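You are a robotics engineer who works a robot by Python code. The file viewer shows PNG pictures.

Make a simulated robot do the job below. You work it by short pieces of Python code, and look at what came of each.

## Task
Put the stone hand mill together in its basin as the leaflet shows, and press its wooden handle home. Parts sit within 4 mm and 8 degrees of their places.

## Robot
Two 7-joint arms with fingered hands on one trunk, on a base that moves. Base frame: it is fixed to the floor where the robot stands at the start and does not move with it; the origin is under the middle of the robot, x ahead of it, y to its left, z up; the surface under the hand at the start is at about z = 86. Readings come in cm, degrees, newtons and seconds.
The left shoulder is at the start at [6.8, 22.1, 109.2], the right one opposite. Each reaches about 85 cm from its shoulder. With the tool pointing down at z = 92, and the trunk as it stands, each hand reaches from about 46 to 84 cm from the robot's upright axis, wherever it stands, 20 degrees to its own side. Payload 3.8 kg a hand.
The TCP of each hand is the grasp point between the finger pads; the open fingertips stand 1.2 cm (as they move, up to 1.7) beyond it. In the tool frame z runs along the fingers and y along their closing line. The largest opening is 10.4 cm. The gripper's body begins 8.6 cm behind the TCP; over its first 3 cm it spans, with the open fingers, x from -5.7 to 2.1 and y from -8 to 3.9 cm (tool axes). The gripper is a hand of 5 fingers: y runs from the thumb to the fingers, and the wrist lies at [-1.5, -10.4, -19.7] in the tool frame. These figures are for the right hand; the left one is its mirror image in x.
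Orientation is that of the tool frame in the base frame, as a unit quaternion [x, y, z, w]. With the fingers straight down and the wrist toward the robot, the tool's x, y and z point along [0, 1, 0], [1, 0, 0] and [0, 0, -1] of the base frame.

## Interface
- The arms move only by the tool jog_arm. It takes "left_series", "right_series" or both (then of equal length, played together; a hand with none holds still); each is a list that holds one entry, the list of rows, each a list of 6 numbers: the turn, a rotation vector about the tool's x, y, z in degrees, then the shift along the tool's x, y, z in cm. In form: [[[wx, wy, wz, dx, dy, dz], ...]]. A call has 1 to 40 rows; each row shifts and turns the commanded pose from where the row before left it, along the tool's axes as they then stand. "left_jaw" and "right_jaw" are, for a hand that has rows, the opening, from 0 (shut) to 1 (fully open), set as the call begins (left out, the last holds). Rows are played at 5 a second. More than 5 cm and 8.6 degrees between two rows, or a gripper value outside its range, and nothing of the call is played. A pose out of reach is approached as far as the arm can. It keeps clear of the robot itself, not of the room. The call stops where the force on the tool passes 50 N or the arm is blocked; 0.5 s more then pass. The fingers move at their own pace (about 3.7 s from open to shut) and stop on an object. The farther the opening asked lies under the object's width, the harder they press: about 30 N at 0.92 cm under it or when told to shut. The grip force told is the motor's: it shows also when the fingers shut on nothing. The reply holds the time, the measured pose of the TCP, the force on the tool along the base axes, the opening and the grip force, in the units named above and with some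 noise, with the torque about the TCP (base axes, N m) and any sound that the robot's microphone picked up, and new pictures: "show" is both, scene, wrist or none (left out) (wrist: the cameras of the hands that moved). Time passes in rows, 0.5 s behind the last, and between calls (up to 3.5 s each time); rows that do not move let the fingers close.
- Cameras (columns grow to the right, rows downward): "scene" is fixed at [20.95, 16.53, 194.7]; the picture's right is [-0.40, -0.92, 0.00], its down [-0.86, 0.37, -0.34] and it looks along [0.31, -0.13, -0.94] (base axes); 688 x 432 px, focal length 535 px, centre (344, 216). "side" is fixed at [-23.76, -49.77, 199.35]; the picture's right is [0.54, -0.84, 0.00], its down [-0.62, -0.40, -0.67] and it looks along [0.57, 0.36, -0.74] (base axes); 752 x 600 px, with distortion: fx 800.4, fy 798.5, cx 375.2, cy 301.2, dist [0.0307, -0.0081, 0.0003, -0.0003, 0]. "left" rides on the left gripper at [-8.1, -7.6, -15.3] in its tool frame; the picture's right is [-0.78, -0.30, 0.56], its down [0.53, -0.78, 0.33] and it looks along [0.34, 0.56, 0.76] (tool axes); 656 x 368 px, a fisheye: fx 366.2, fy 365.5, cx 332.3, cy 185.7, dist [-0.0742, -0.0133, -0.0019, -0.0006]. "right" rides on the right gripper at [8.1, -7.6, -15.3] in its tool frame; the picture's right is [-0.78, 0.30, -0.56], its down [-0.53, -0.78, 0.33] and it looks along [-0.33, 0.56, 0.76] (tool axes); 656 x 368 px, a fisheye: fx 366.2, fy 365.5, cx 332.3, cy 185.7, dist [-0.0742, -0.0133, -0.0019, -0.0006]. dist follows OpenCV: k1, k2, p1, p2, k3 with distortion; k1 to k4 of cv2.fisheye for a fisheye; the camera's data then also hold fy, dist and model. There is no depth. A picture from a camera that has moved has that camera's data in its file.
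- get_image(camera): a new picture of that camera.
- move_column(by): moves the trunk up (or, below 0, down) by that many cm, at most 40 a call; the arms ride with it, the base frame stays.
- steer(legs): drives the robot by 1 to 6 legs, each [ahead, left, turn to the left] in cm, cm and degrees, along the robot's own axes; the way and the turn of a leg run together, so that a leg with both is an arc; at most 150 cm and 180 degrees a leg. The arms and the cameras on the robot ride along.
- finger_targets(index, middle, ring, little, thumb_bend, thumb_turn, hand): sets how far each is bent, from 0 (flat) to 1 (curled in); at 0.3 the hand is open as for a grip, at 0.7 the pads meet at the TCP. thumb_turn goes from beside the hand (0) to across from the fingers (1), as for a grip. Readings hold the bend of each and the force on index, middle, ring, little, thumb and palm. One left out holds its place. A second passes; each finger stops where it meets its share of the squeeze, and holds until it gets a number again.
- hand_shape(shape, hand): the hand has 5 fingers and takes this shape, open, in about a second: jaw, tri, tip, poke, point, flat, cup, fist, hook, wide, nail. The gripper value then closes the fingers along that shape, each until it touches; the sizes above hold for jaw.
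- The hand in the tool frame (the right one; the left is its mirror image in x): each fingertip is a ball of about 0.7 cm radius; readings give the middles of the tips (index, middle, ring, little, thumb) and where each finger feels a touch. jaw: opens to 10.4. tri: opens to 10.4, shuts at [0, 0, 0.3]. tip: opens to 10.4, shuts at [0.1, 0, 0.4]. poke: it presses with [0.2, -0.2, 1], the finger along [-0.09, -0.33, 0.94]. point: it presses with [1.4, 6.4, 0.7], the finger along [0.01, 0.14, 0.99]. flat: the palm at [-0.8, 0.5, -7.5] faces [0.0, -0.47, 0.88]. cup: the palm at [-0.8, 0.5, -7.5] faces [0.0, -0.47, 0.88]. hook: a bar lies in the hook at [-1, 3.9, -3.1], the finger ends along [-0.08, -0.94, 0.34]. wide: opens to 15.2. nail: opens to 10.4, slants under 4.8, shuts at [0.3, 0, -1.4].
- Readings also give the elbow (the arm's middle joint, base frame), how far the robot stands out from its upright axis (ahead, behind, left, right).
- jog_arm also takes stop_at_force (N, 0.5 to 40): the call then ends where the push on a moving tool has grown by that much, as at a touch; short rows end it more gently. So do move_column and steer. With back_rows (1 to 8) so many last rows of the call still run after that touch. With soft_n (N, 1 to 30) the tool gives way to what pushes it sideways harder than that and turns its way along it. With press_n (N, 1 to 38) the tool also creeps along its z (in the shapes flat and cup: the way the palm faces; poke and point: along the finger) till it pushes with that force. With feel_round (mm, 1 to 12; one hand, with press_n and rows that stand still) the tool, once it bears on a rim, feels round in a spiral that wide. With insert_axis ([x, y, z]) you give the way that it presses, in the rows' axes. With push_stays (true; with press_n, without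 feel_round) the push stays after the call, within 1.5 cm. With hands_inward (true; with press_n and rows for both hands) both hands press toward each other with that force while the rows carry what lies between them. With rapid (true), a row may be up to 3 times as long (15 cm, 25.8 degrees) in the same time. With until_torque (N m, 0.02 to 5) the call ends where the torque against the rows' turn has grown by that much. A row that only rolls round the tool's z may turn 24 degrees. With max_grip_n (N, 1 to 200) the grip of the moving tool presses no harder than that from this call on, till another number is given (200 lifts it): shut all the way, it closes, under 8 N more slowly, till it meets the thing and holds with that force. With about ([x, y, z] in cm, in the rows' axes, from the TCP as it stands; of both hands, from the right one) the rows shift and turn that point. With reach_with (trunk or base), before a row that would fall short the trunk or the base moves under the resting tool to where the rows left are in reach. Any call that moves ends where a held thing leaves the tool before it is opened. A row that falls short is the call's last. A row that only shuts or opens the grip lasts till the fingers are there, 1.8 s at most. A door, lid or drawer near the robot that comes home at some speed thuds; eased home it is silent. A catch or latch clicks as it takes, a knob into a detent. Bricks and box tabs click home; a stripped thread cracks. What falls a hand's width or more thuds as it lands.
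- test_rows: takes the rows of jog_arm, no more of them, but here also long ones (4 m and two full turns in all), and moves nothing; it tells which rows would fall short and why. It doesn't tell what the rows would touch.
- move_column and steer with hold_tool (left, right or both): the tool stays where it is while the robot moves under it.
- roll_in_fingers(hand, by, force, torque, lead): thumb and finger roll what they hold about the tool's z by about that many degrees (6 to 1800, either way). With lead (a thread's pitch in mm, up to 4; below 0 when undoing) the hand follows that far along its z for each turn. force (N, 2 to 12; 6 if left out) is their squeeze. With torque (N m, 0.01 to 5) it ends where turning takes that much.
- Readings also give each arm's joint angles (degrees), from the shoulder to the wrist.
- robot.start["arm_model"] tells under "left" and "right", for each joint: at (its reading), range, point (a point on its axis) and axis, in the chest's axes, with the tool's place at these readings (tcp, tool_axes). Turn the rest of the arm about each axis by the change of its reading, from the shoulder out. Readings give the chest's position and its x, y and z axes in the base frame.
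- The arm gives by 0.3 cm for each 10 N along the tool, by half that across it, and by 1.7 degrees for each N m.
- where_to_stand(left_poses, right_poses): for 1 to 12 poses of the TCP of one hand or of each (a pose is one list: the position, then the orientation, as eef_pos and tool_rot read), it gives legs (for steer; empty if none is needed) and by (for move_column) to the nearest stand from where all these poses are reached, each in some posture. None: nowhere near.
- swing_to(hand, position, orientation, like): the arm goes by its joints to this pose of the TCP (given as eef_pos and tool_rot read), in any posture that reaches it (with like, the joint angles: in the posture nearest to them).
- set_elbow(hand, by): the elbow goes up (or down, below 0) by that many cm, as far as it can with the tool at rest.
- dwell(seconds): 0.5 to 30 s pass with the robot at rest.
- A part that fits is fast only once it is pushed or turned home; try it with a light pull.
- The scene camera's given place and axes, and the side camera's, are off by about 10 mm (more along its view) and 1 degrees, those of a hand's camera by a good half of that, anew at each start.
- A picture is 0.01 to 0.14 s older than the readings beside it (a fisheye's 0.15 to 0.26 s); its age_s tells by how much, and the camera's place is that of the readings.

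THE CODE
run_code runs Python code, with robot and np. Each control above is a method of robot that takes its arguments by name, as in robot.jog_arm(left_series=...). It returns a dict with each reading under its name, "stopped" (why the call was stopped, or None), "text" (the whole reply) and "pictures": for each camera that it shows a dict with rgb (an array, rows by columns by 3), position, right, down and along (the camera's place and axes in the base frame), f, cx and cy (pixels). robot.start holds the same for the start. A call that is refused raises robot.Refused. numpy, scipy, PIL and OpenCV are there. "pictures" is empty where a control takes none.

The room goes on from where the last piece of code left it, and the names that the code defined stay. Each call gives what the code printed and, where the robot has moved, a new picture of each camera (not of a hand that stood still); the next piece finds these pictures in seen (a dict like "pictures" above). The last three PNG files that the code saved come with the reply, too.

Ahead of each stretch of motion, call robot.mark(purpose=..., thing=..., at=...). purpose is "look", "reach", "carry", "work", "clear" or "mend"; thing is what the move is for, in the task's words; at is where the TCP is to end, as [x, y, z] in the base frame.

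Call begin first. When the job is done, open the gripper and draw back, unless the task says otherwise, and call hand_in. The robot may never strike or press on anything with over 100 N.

Request:
begin()

```text
The code runs in /workdir/runs/start0.
clock: 0.0
left_eef_pos: [49.0, 18.35, 112.08]
left_tool_rot: [0.708, 0.707, -0.001, 0.0]
left_ft_force: [-1.0, 0.1, 0.3]
left_wrist_torque: [0.01, 0.0, 0.01]
left_width: 10.39
left_grip_force: 0.1
left_shape: jaw
left_bend: [0.3, 0.3, 0.3, 0.3, 0.3, 0.97]
left_finger forces: [0.1, 0.0, 0.0, 0.0, 0.0, 0.0]
left_fingertips: [[-0.6, 5.77, 0.34], [1.16, 5.96, 0.39], [2.82, 5.98, -0.06], [4.34, 5.7, -1.84], [-0.03, -5.82, 0.12]]
left_joint angles: [97.9, 47.3, -43.7, 113.7, 69.8, -111.9, 51.4]
left_elbow: [28.3, 42.04, 109.86]
right_eef_pos: [54.07, -28.58, 116.59]
right_tool_rot: [0.707, 0.707, 0.001, 0.001]
right_ft_force: [-0.2, 0.0, -1.1]
right_wrist_torque: [0.02, -0.04, -0.01]
right_width: 10.38
right_grip_force: 0.0
right_shape: jaw
right_bend: [0.3, 0.3, 0.3, 0.3, 0.3, 0.97]
right_finger forces: [0.0, 0.0, 0.1, 0.0, 0.0, 0.0]
right_fingertips: [[0.61, 5.8, 0.24], [-1.15, 5.88, 0.37], [-2.85, 5.83, 0.0], [-4.32, 5.69, -1.96], [0.04, -5.95, 0.27]]
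right_joint angles: [115.7, 57.3, -60.7, 94.7, -101.6, 100.3, -146.8]
right_elbow: [23.68, -45.45, 114.95]
trunk travel left (down, up): [-17.6, 28.0]
robot x, y, heading: [0.33, -0.1, -0.3]
stands out: [61.7, 31.9, 50.1, 52.8]
chest position: [3.09, -0.01, 109.97]
chest axes: [[0.9788, 0.0, -0.2047], [0.0, 1.0, 0.0], [0.2047, 0.0, 0.9788]]
at 0 s; pictures: scene, right, left, side
```

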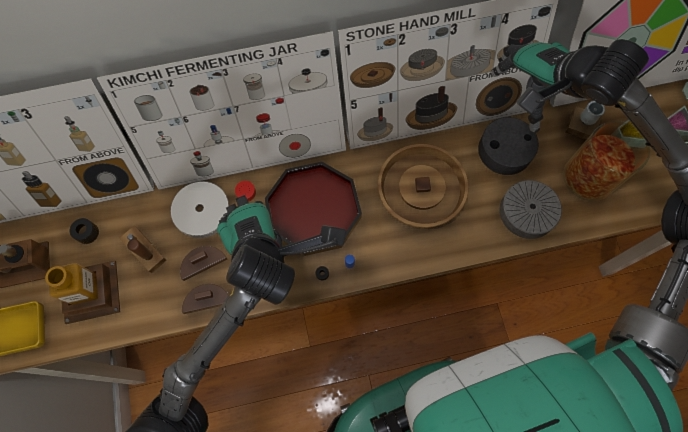

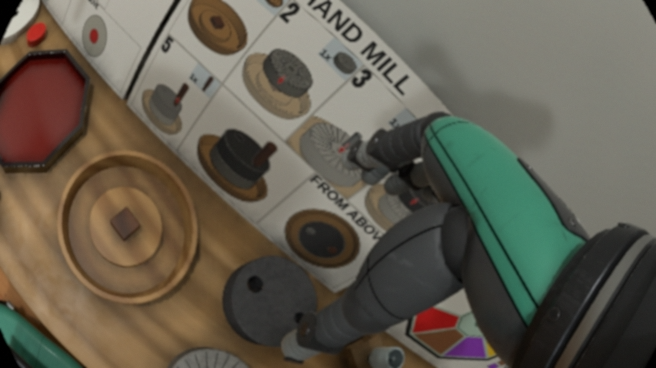

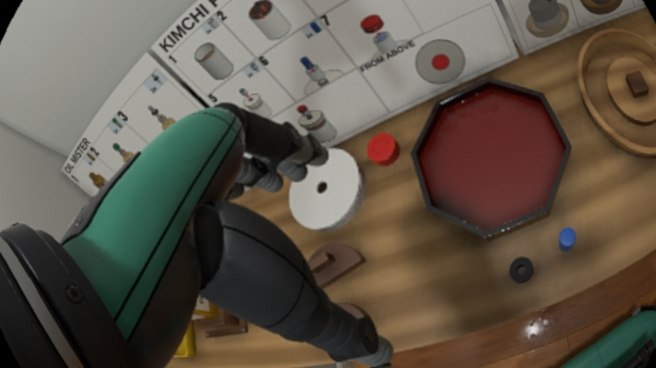

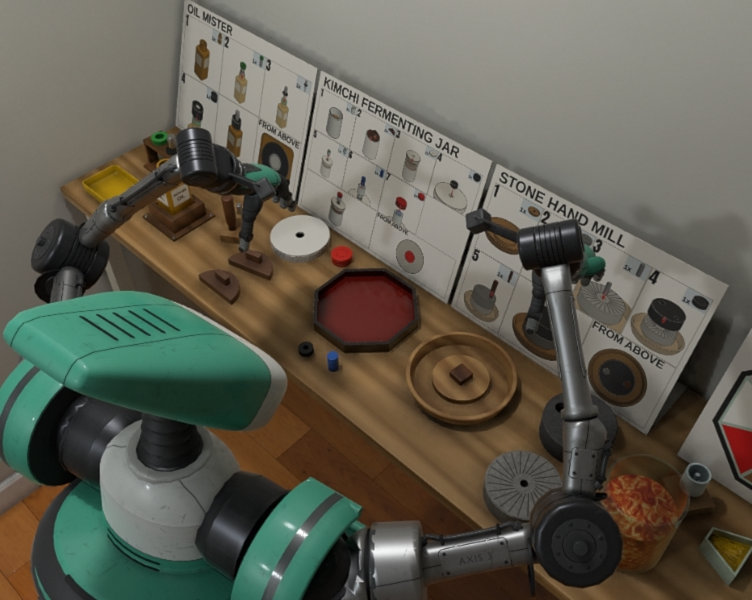

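```python
from PIL import Image
import cv2
print(robot.start.keys())
P0=robot.start['pictures']
for k,v in P0.items():
    print(k,{a:(b if a!='rgb' else b.shape) for a,b in v.items()})
def crop(p,box,s,name):
    im=Image.fromarray(p['rgb'] if isinstance(p,dict) else p).crop(box)
    im=im.resize((int(im.width*s),int(im.height*s)),Image.BICUBIC); im.save(name)
crop(P0['scene'],(330,0,688,260),4,'a.png')
crop(P0['side'],(440,150,752,450),4,'b.png')
crop(P0['right'],(120,0,460,300),4,'c.png')
print(robot.start['arm_model'])
```

```text
dict_keys(['stopped', 'text', 'clock', 'left_eef_pos', 'left_tool_rot', 'left_ft_force', 'left_wrist_torque', 'left_width', 'left_grip_force', 'left_shape', 'left_bend', 'left_finger forces', 'left_fingertips', 'left_joint angles', 'left_elbow', 'right_eef_pos', 'right_tool_rot', 'right_ft_force', 'right_wrist_torque', 'right_width', 'right_grip_force', 'right_shape', 'right_bend', 'right_finger forces', 'right_fingertips', 'right_joint angles', 'right_elbow', 'trunk travel left (down, up)', 'robot x, y, heading', 'stands out', 'chest position', 'chest axes', 'pictures', 'arm_model'])
scene {'position': array([ 20.95,  16.53, 194.7 ]), 'right': array([-0.3955, -0.9185,  0.    ]), 'down': array([-0.8648,  0.3723, -0.3369]), 'along': array([ 0.3095, -0.1332, -0.9415]), 'f': 534.6, 'cx': 344.0, 'cy': 216.0, 'age_s': 0.102, 'rgb': (432, 688, 3)}
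right {'position': array([ 46.44, -20.3 , 131.93]), 'right': array([ 0.2969, -0.7759,  0.5567]), 'down': array([-0.7776, -0.5348, -0.3307]), 'along': array([ 0.5543, -0.3347, -0.7621]), 'f': 366.2, 'cx': 332.3, 'cy': 185.7, 'fy': 365.5, 'dist': array([-0.0742, -0.0133, -0.0019, -0.0006]), 'model': 'fisheye', 'age_s': 0.174, 'rgb': (368, 656, 3)}
left {'position': array([ 41.32,  10.28, 127.39]), 'right': array([-0.2957, -0.7774, -0.5553]), 'down': array([-0.7775,  0.5336, -0.3329]), 'along': array([ 0.555 ,  0.3332, -0.7621]), 'f': 366.2, 'cx': 332.3, 'cy': 185.7, 'fy': 365.5, 'dist': array([-0.0742, -0.0133, -0.0019, -0.0006]), 'model': 'fisheye', 'age_s': 0.184, 'rgb': (368, 656, 3)}
side {'position': array([-23.76, -49.77, 199.35]), 'right': array([ 0.539 , -0.8423,  0.    ]), 'down': array([-0.6237, -0.3991, -0.6721]), 'along': array([ 0.5661,  0.3623, -0.7404]), 'f': 800.4, 'cx': 375.2, 'cy': 301.2, 'fy': 798.5, 'dist': array([ 0.0307, -0.0081,  0.0003, -0.0003,  0.    ]), 'model': 'radial', 'age_s': 0.098, 'rgb': (600, 752, 3)}
{'left': {'at': [97.88, 47.31, -43.74, 113.68, 69.77, -111.94, 51.44], 'range': [[-66.0, 170.0], [-23.0, 147.0], [-147.0, 147.0], [2.0, 144.0], [-164.0, 164.0], [-115.0, 115.0], [-172.0, 172.0]], 'point': [[3.96, 15.21, 0.02], [3.96, 22.11, 0.02], [9.85, 28.55, 0.84], [24.77, 42.19, 5.06], [28.12, 36.02, 13.4], [30.36, 19.86, 28.61], [34.5, 19.86, 24.99]], 'axis': [[0.0, -1.0, 0.0], [-0.1373, 0.0, 0.9905], [-0.6716, -0.735, -0.0931], [0.621, -0.4899, -0.6119], [-0.1003, 0.7245, -0.6819], [-0.5148, -0.6243, -0.5876], [-0.7523, 0.0003, 0.6588]], 'slides': [False, False, False, False, False, False, False], 'tcp': [44.62, 18.35, 11.44], 'tool_axes': [[-0.0006, 1.0, -0.0011], [0.9789, 0.0008, 0.2043], [0.2043, -0.0009, -0.9789]]}, 'right': {'at':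 [115.7, 57.32, -60.67, 94.69, -101.6, 100.35, -146.83], 'range': [[-66.0, 170.0], [-23.0, 147.0], [-147.0, 147.0], [2.0, 144.0], [-164.0, 164.0], [-115.0, 115.0], [-172.0, 172.0]], 'point': [[3.96, -15.21, 0.02], [3.96, -22.11, 0.02], [8.22, -29.48, 2.07], [19.49, -45.3, 9.11], [25.31, -42.02, 17.73], [34.4, -30.02, 34.19], [38.53, -30.02, 30.57]], 'axis': [[0.0, -1.0, 0.0], [0.4339, 0.0, -0.901], [0.4864, -0.8417, 0.2343], [-0.7498, -0.2645, 0.6066], [0.4073, 0.5379, 0.738], [-0.3601, 0.8373, -0.4115], [0.7525, -0.0001, -0.6586]], 'slides': [False, False, False, False, False, False, False], 'tcp': [48.66, -28.52, 17.02], 'tool_axes': [[0.0004, 1.0, 0.0003], [0.9789, -0.0004, 0.2046], [0.2046, 0.0002, -0.9789]]}}
at 0 s; pictures: a.png, b.png, c.png
```

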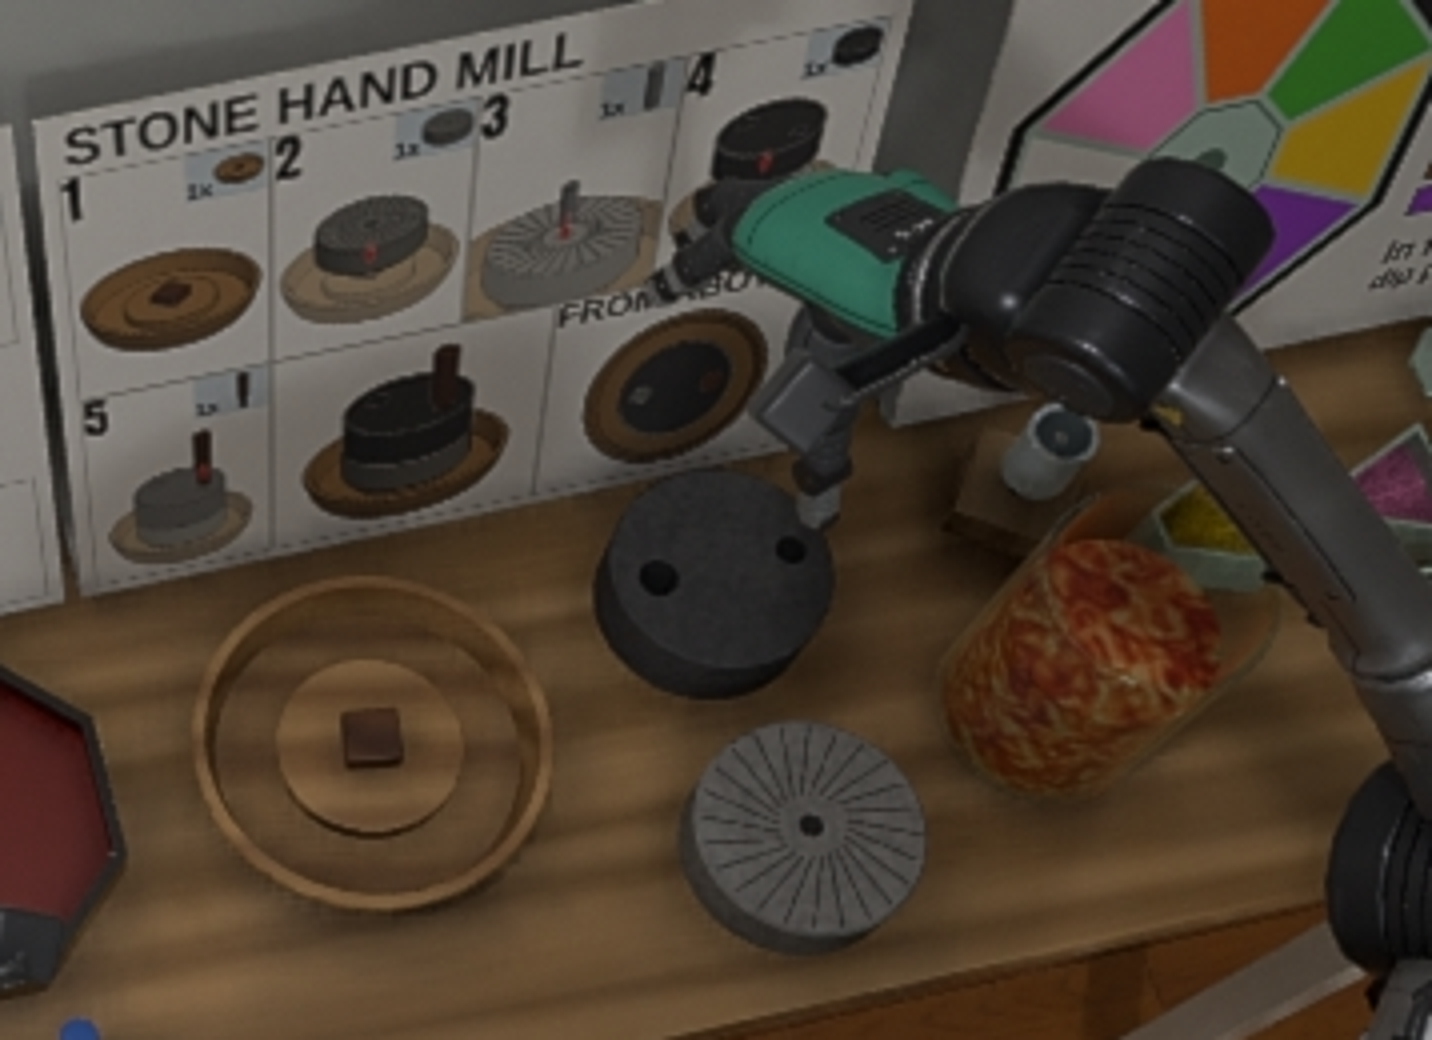

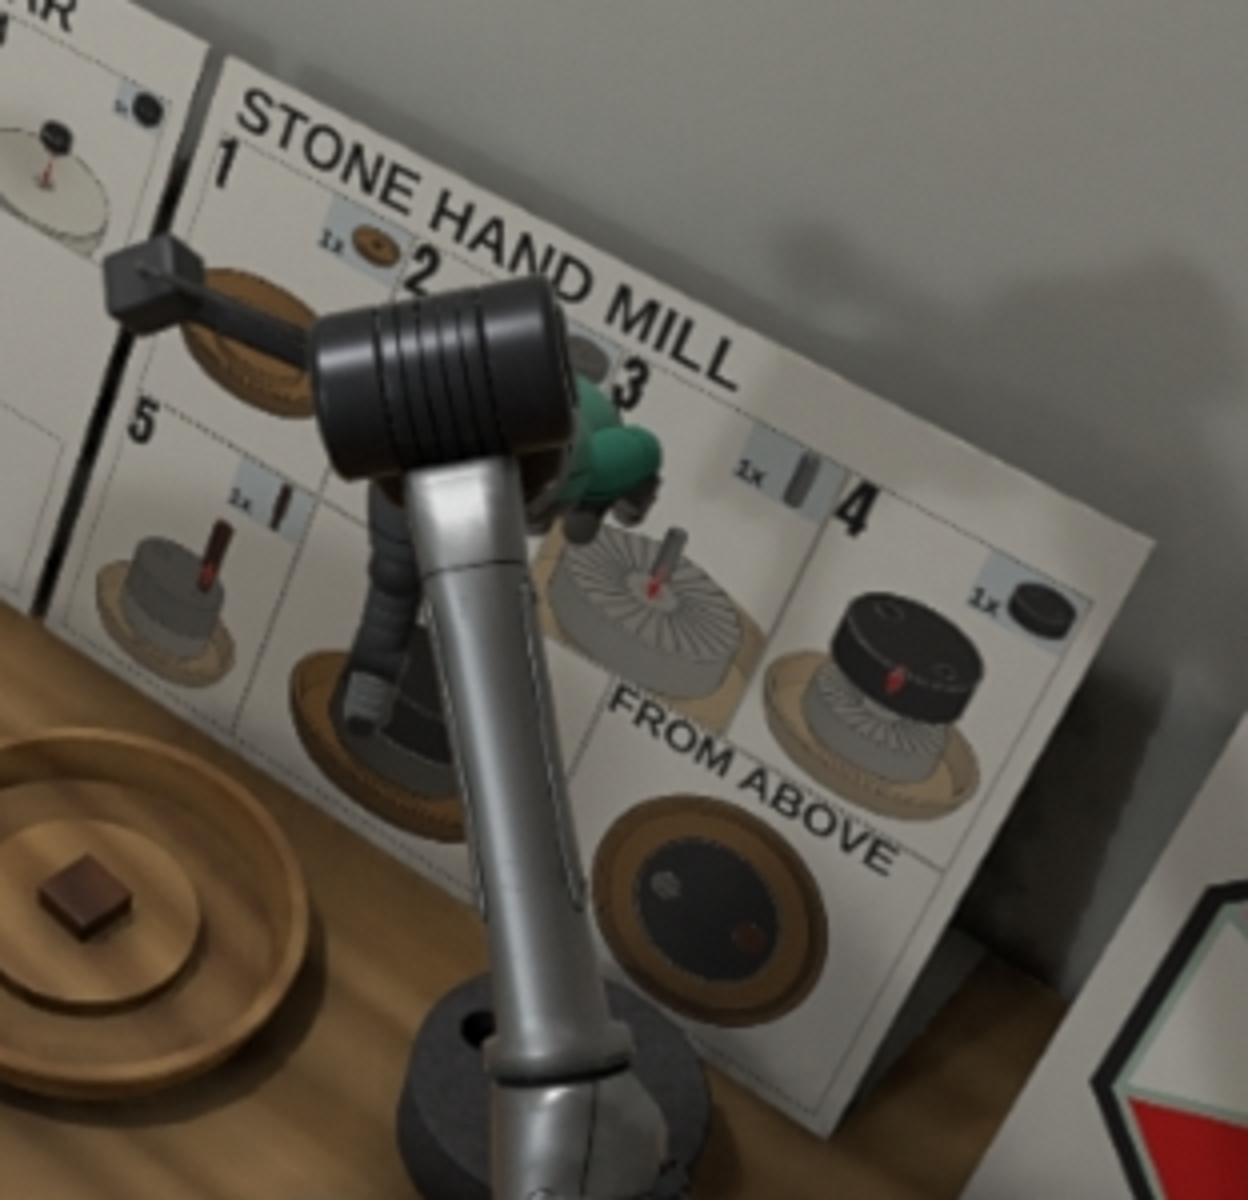

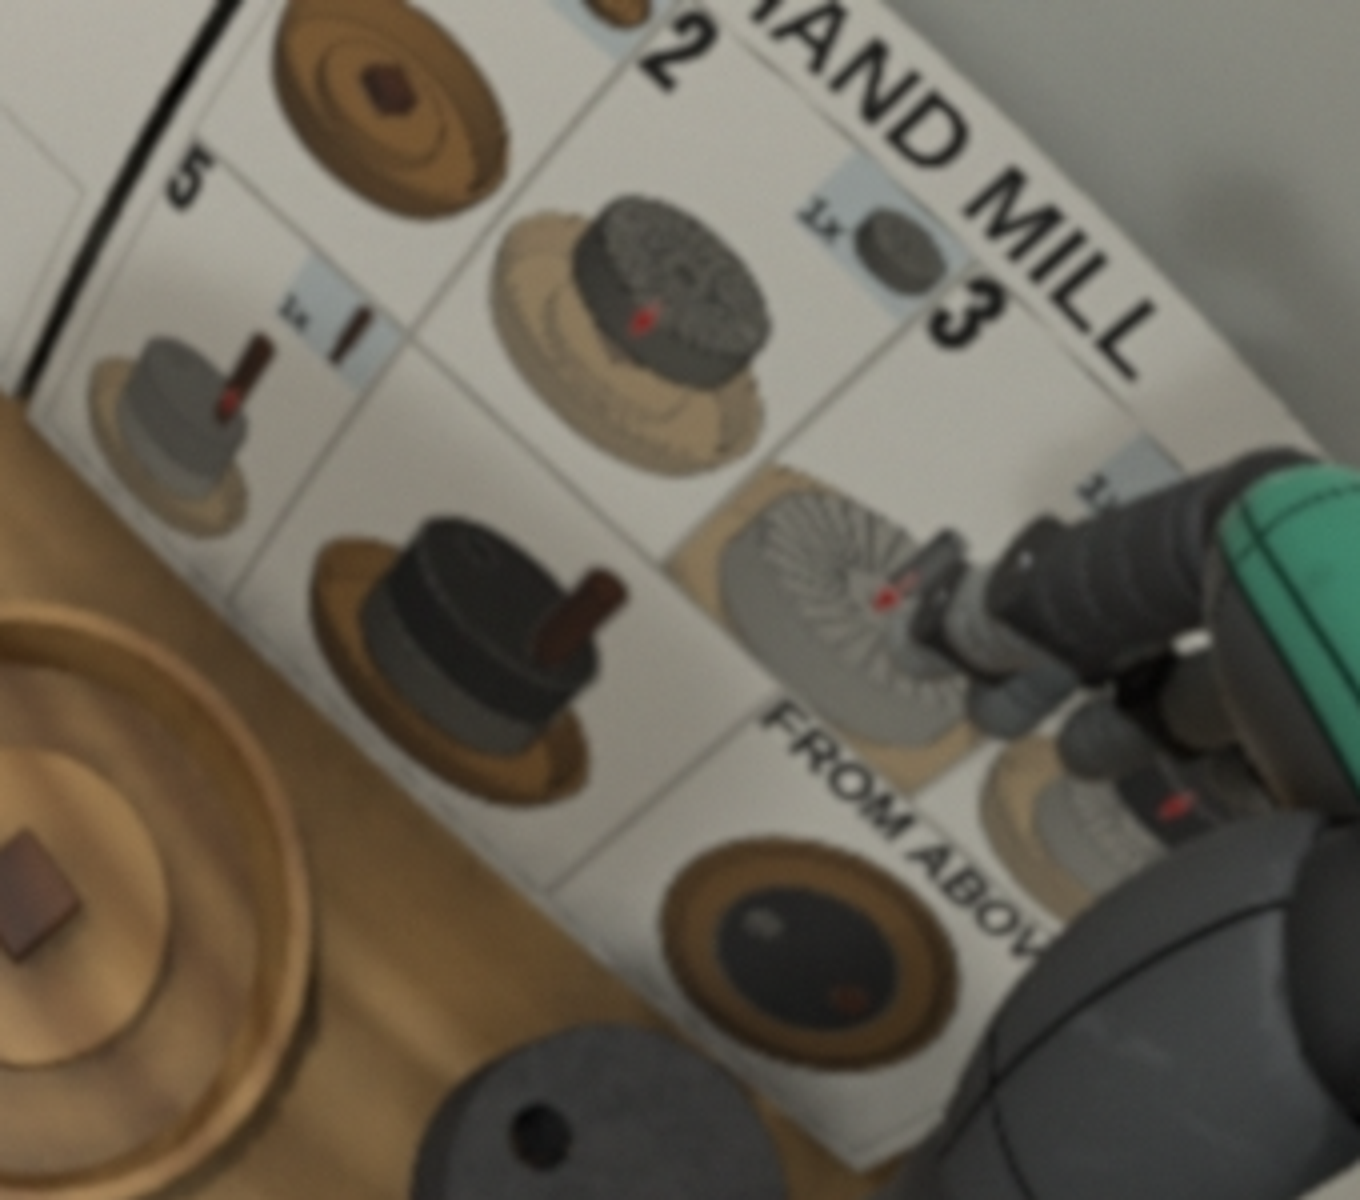

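```python
def avg(cam,n=8):
    ims=[]
    for i in range(n):
        r=robot.get_image(camera=cam); p=r['pictures'][cam]; ims.append(p['rgb'].astype(float))
    p=dict(p); p['rgbf']=np.mean(ims,0); p['rgb']=np.clip(p['rgbf']+.5,0,255).astype(np.uint8); return p
A={c:avg(c) for c in ['scene','side','left','right']}
def crop(p,box,s,name,g=0.7):
    a=p['rgb'] if isinstance(p,dict) else p
    a=(255*(a/255.)**g).astype(np.uint8)
    im=Image.fromarray(a).crop(box)
    im=im.resize((int(im.width*s),int(im.height*s)),Image.BICUBIC); im.save(name)
crop(A['scene'],(0,60,380,380),4,'a.png')
crop(A['side'],(60,0,400,330),4,'b.png')
crop(A['side'],(460,360,752,600),5,'c.png')
print(robot.get_image(camera='scene')['text'])
```

```text
taken
at 0 s; pictures: a.png, b.png, c.png
```

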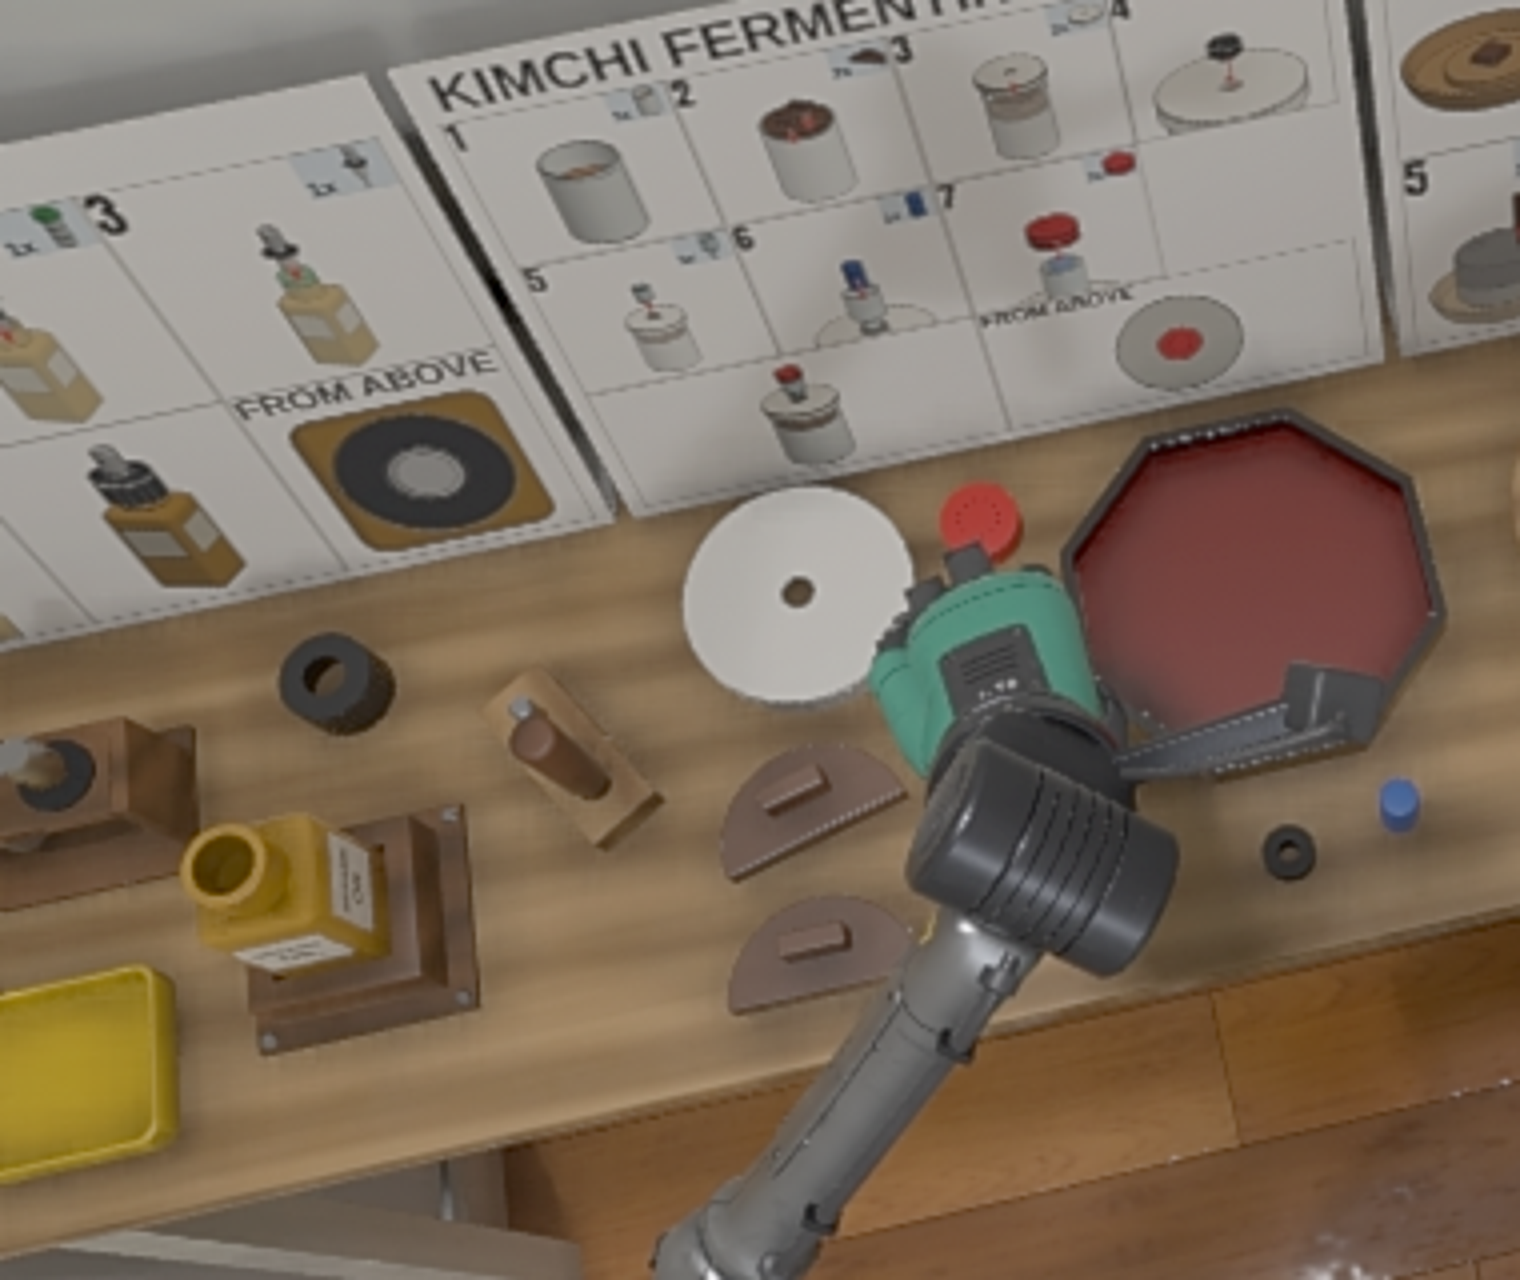

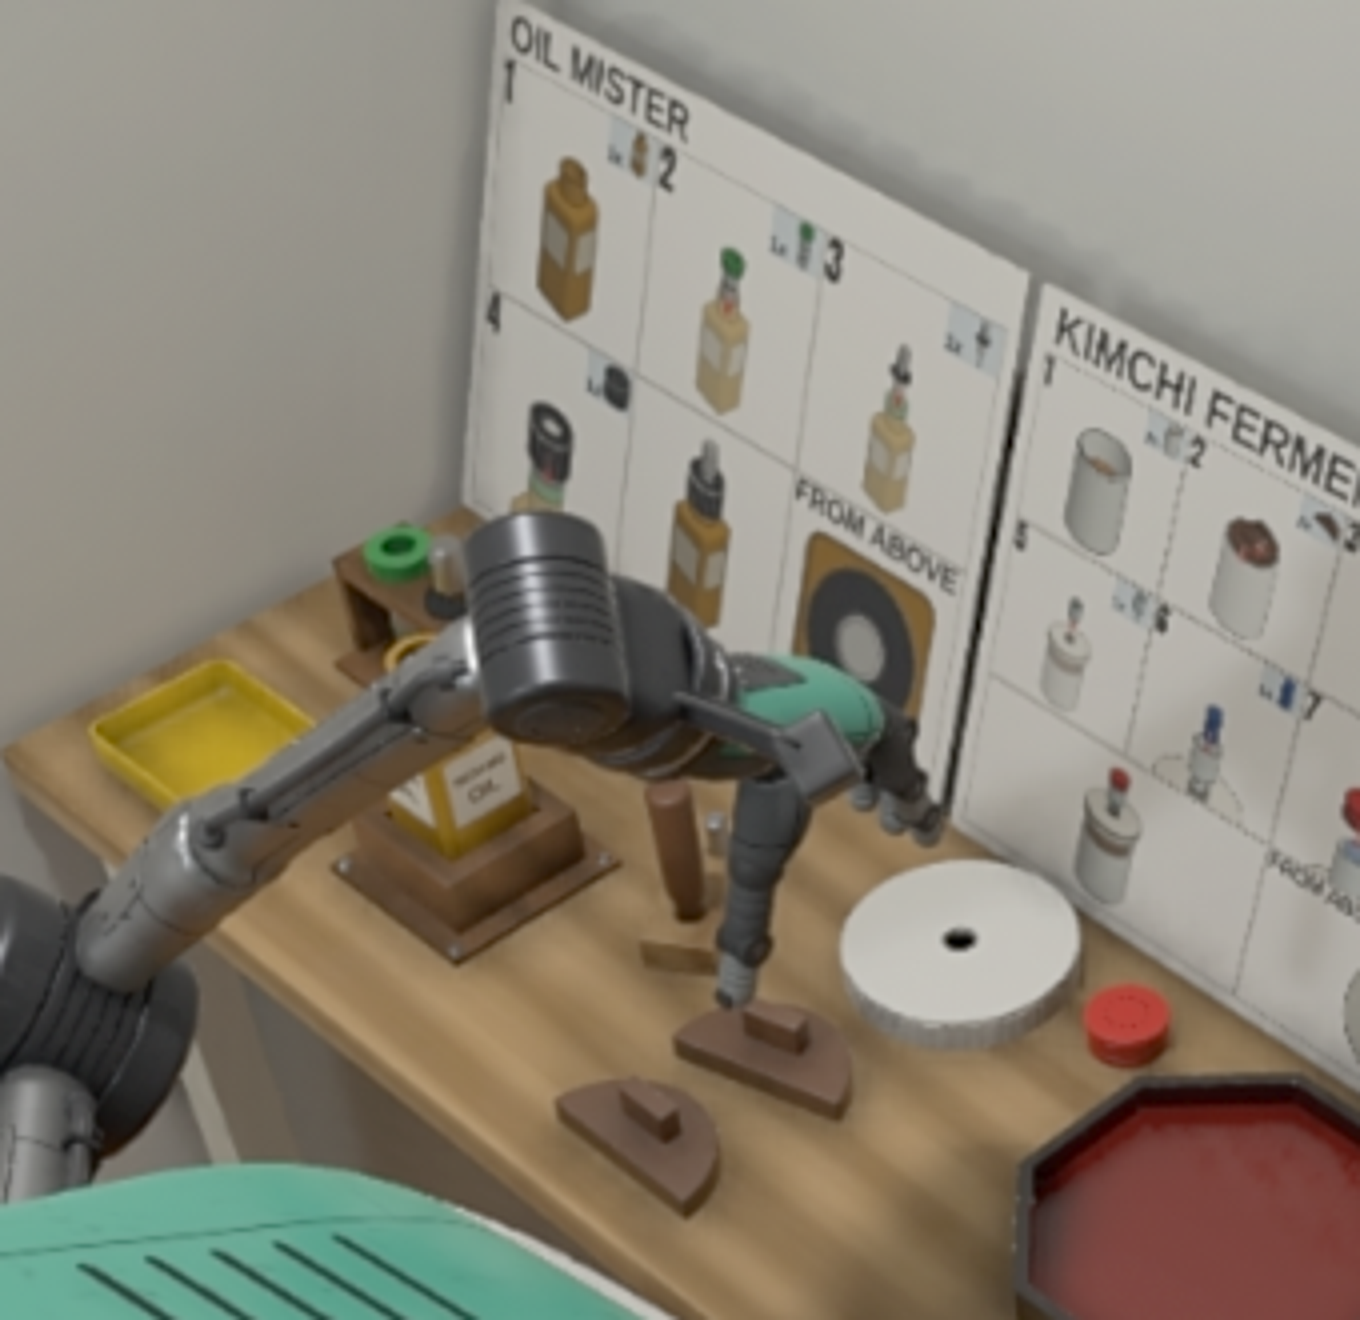

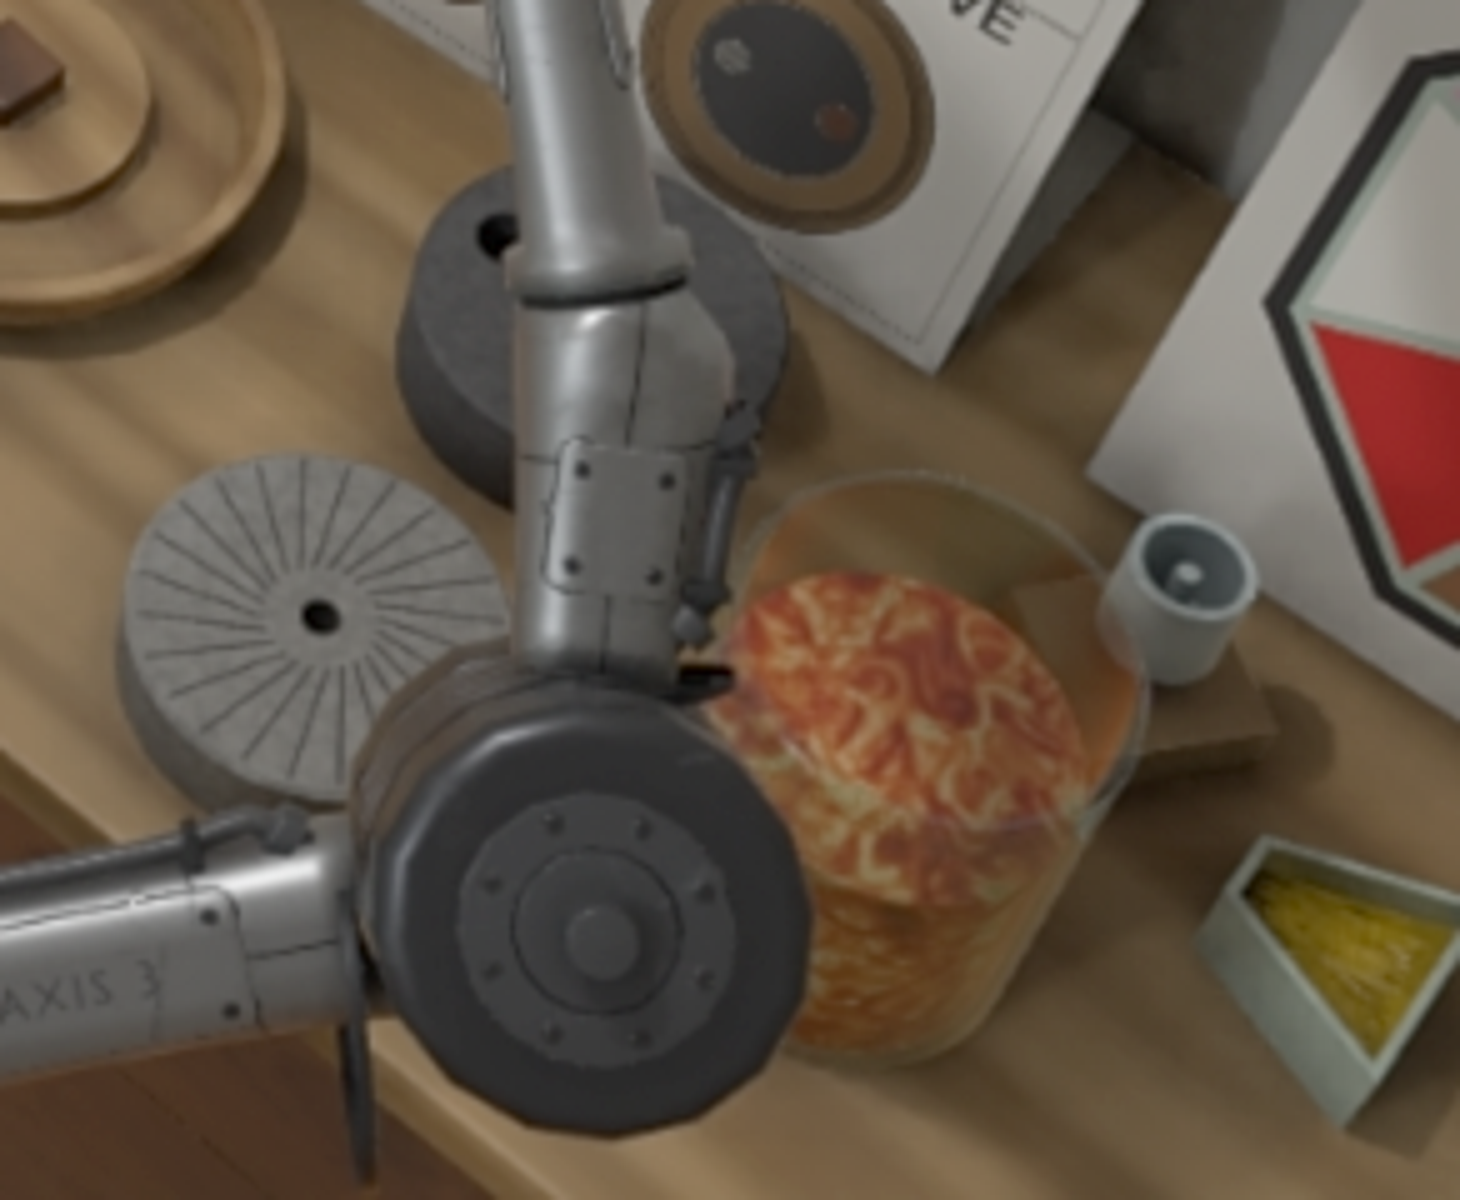

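```python
from scipy.spatial.transform import Rotation as Rot
from scipy.optimize import least_squares
np.set_printoptions(precision=2,suppress=True,linewidth=160)
def camR(p):
    R=np.array([p['right'],p['down'],p['along']],float)
    u,s,vt=np.linalg.svd(R); return u@vt
def proj(p,X):
    X=np.atleast_2d(np.array(X,float)); c=(X-p['position'])@camR(p).T
    x=c[:,0]/c[:,2]; y=c[:,1]/c[:,2]; fy=p.get('fy',p['f'])
    m=p.get('model')
    if m=='fisheye':
        r=np.hypot(c[:,0],c[:,1])+1e-12; th=np.arctan2(r,c[:,2]); k=p['dist']
        td=th*(1+k[0]*th**2+k[1]*th**4+k[2]*th**6+k[3]*th**8)
        x=td*c[:,0]/r; y=td*c[:,1]/r
    elif m=='radial':
        k1,k2,p1,p2,k3=p['dist']; r2=x*x+y*y; g=1+k1*r2+k2*r2**2+k3*r2**3
        x,y=x*g+2*p1*x*y+p2*(r2+2*x*x), y*g+p1*(r2+2*y*y)+2*p2*x*y
    return np.c_[p['cx']+p['f']*x,p['cy']+fy*y]
def ray(p,uv):
    uv=np.atleast_2d(np.array(uv,float)); fy=p.get('fy',p['f'])
    K=np.array([[p['f'],0,p['cx']],[0,fy,p['cy']],[0,0,1.]]); m=p.get('model')
    if m=='fisheye': n=cv2.fisheye.undistortPoints(uv.reshape(-1,1,2),K,np.array(p['dist'],float)).reshape(-1,2)
    elif m=='radial': n=cv2.undistortPoints(uv.reshape(-1,1,2),K,np.array(p['dist'],float)).reshape(-1,2)
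    else: n=(uv-[p['cx'],p['cy']])/[p['f'],fy]
    d=np.c_[n,np.ones(len(n))]@camR(p); return d/np.linalg.norm(d,axis=1)[:,None]
def onz(p,uv,z):
    d=ray(p,uv); t=(z-p['position'][2])/d[:,2]; return (p['position']+d*t[:,None]).squeeze()
def tri(obs):
    M=np.zeros((3,3)); b=np.zeros(3)
    for p,uv in obs:
        d=ray(p,uv)[0]; Q=np.eye(3)-np.outer(d,d); M+=Q; b+=Q@p['position']
    X=np.linalg.solve(M,b)
    return X,[ (proj(p,X)[0]-uv).round(1) for p,uv in obs]
def zoom(p,box,s,name=None,g=0.7,step=10,pts=None,lines=None):
    a=p['rgb'] if isinstance(p,dict) else p
    a=(255*(a/255.)**g).astype(np.uint8)
    im=np.array(Image.fromarray(a).crop(box).resize((int((box[2]-box[0])*s),int((box[3]-box[1])*s)),Image.BICUBIC))
    f=lambda u,v:(int(round((u-box[0]+.5)*s-.5)),int(round((v-box[1]+.5)*s-.5)))
    for u in range(-(-box[0]//step)*step,box[2],step):
        x=f(u,0)[0]; cv2.line(im,(x,0),(x,8),(255,255,0),1); cv2.putText(im,str(u),(x-12,20),0,0.4,(255,255,0),1)
        for v in range(-(-box[1]//step)*step,box[3],step): cv2.circle(im,f(u,v),1,(0,255,255),-1)
    for v in range(-(-box[1]//step)*step,box[3],step):
        y=f(0,v)[1]; cv2.putText(im,str(v),(2,y+4),0,0.4,(255,255,0),1)
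    if pts is not None:
        for u,v in pts: cv2.circle(im,f(u,v),2,(255,0,0),-1)
    if lines is not None:
        for L in lines: cv2.polylines(im,[np.array([f(u,v) for u,v in L],np.int32)],False,(0,255,0),1,cv2.LINE_AA)
    if name: Image.fromarray(im).save(name)
    return im
def mont(ims,name,cols=2):
    h=max(i.shape[0] for i in ims); w=max(i.shape[1] for i in ims); rows=-(-len(ims)//cols)
    M=np.zeros((h*rows,w*cols,3),np.uint8)
    for k,i in enumerate(ims): M[(k//cols)*h:(k//cols)*h+i.shape[0],(k%cols)*w:(k%cols)*w+i.shape[1]]=i
    Image.fromarray(M).save(name)
mont([zoom(A['scene'],(395,157,451,213),12),zoom(A['side'],(433,347,489,403),12),zoom(A['right'],(97,196,153,252),12),zoom(A['left'],(600,55,656,111),12)],'a.png')
mont([zoom(A['scene'],(112,218,172,278),12),zoom(A['side'],(205,188,265,248),12)],'b.png')
mont([zoom(A['scene'],(470,105,570,245),7),zoom(A['right'],(215,245,325,368),7)],'c.png')
```

```text
at 0 s; pictures: a.png, b.png, c.png
```

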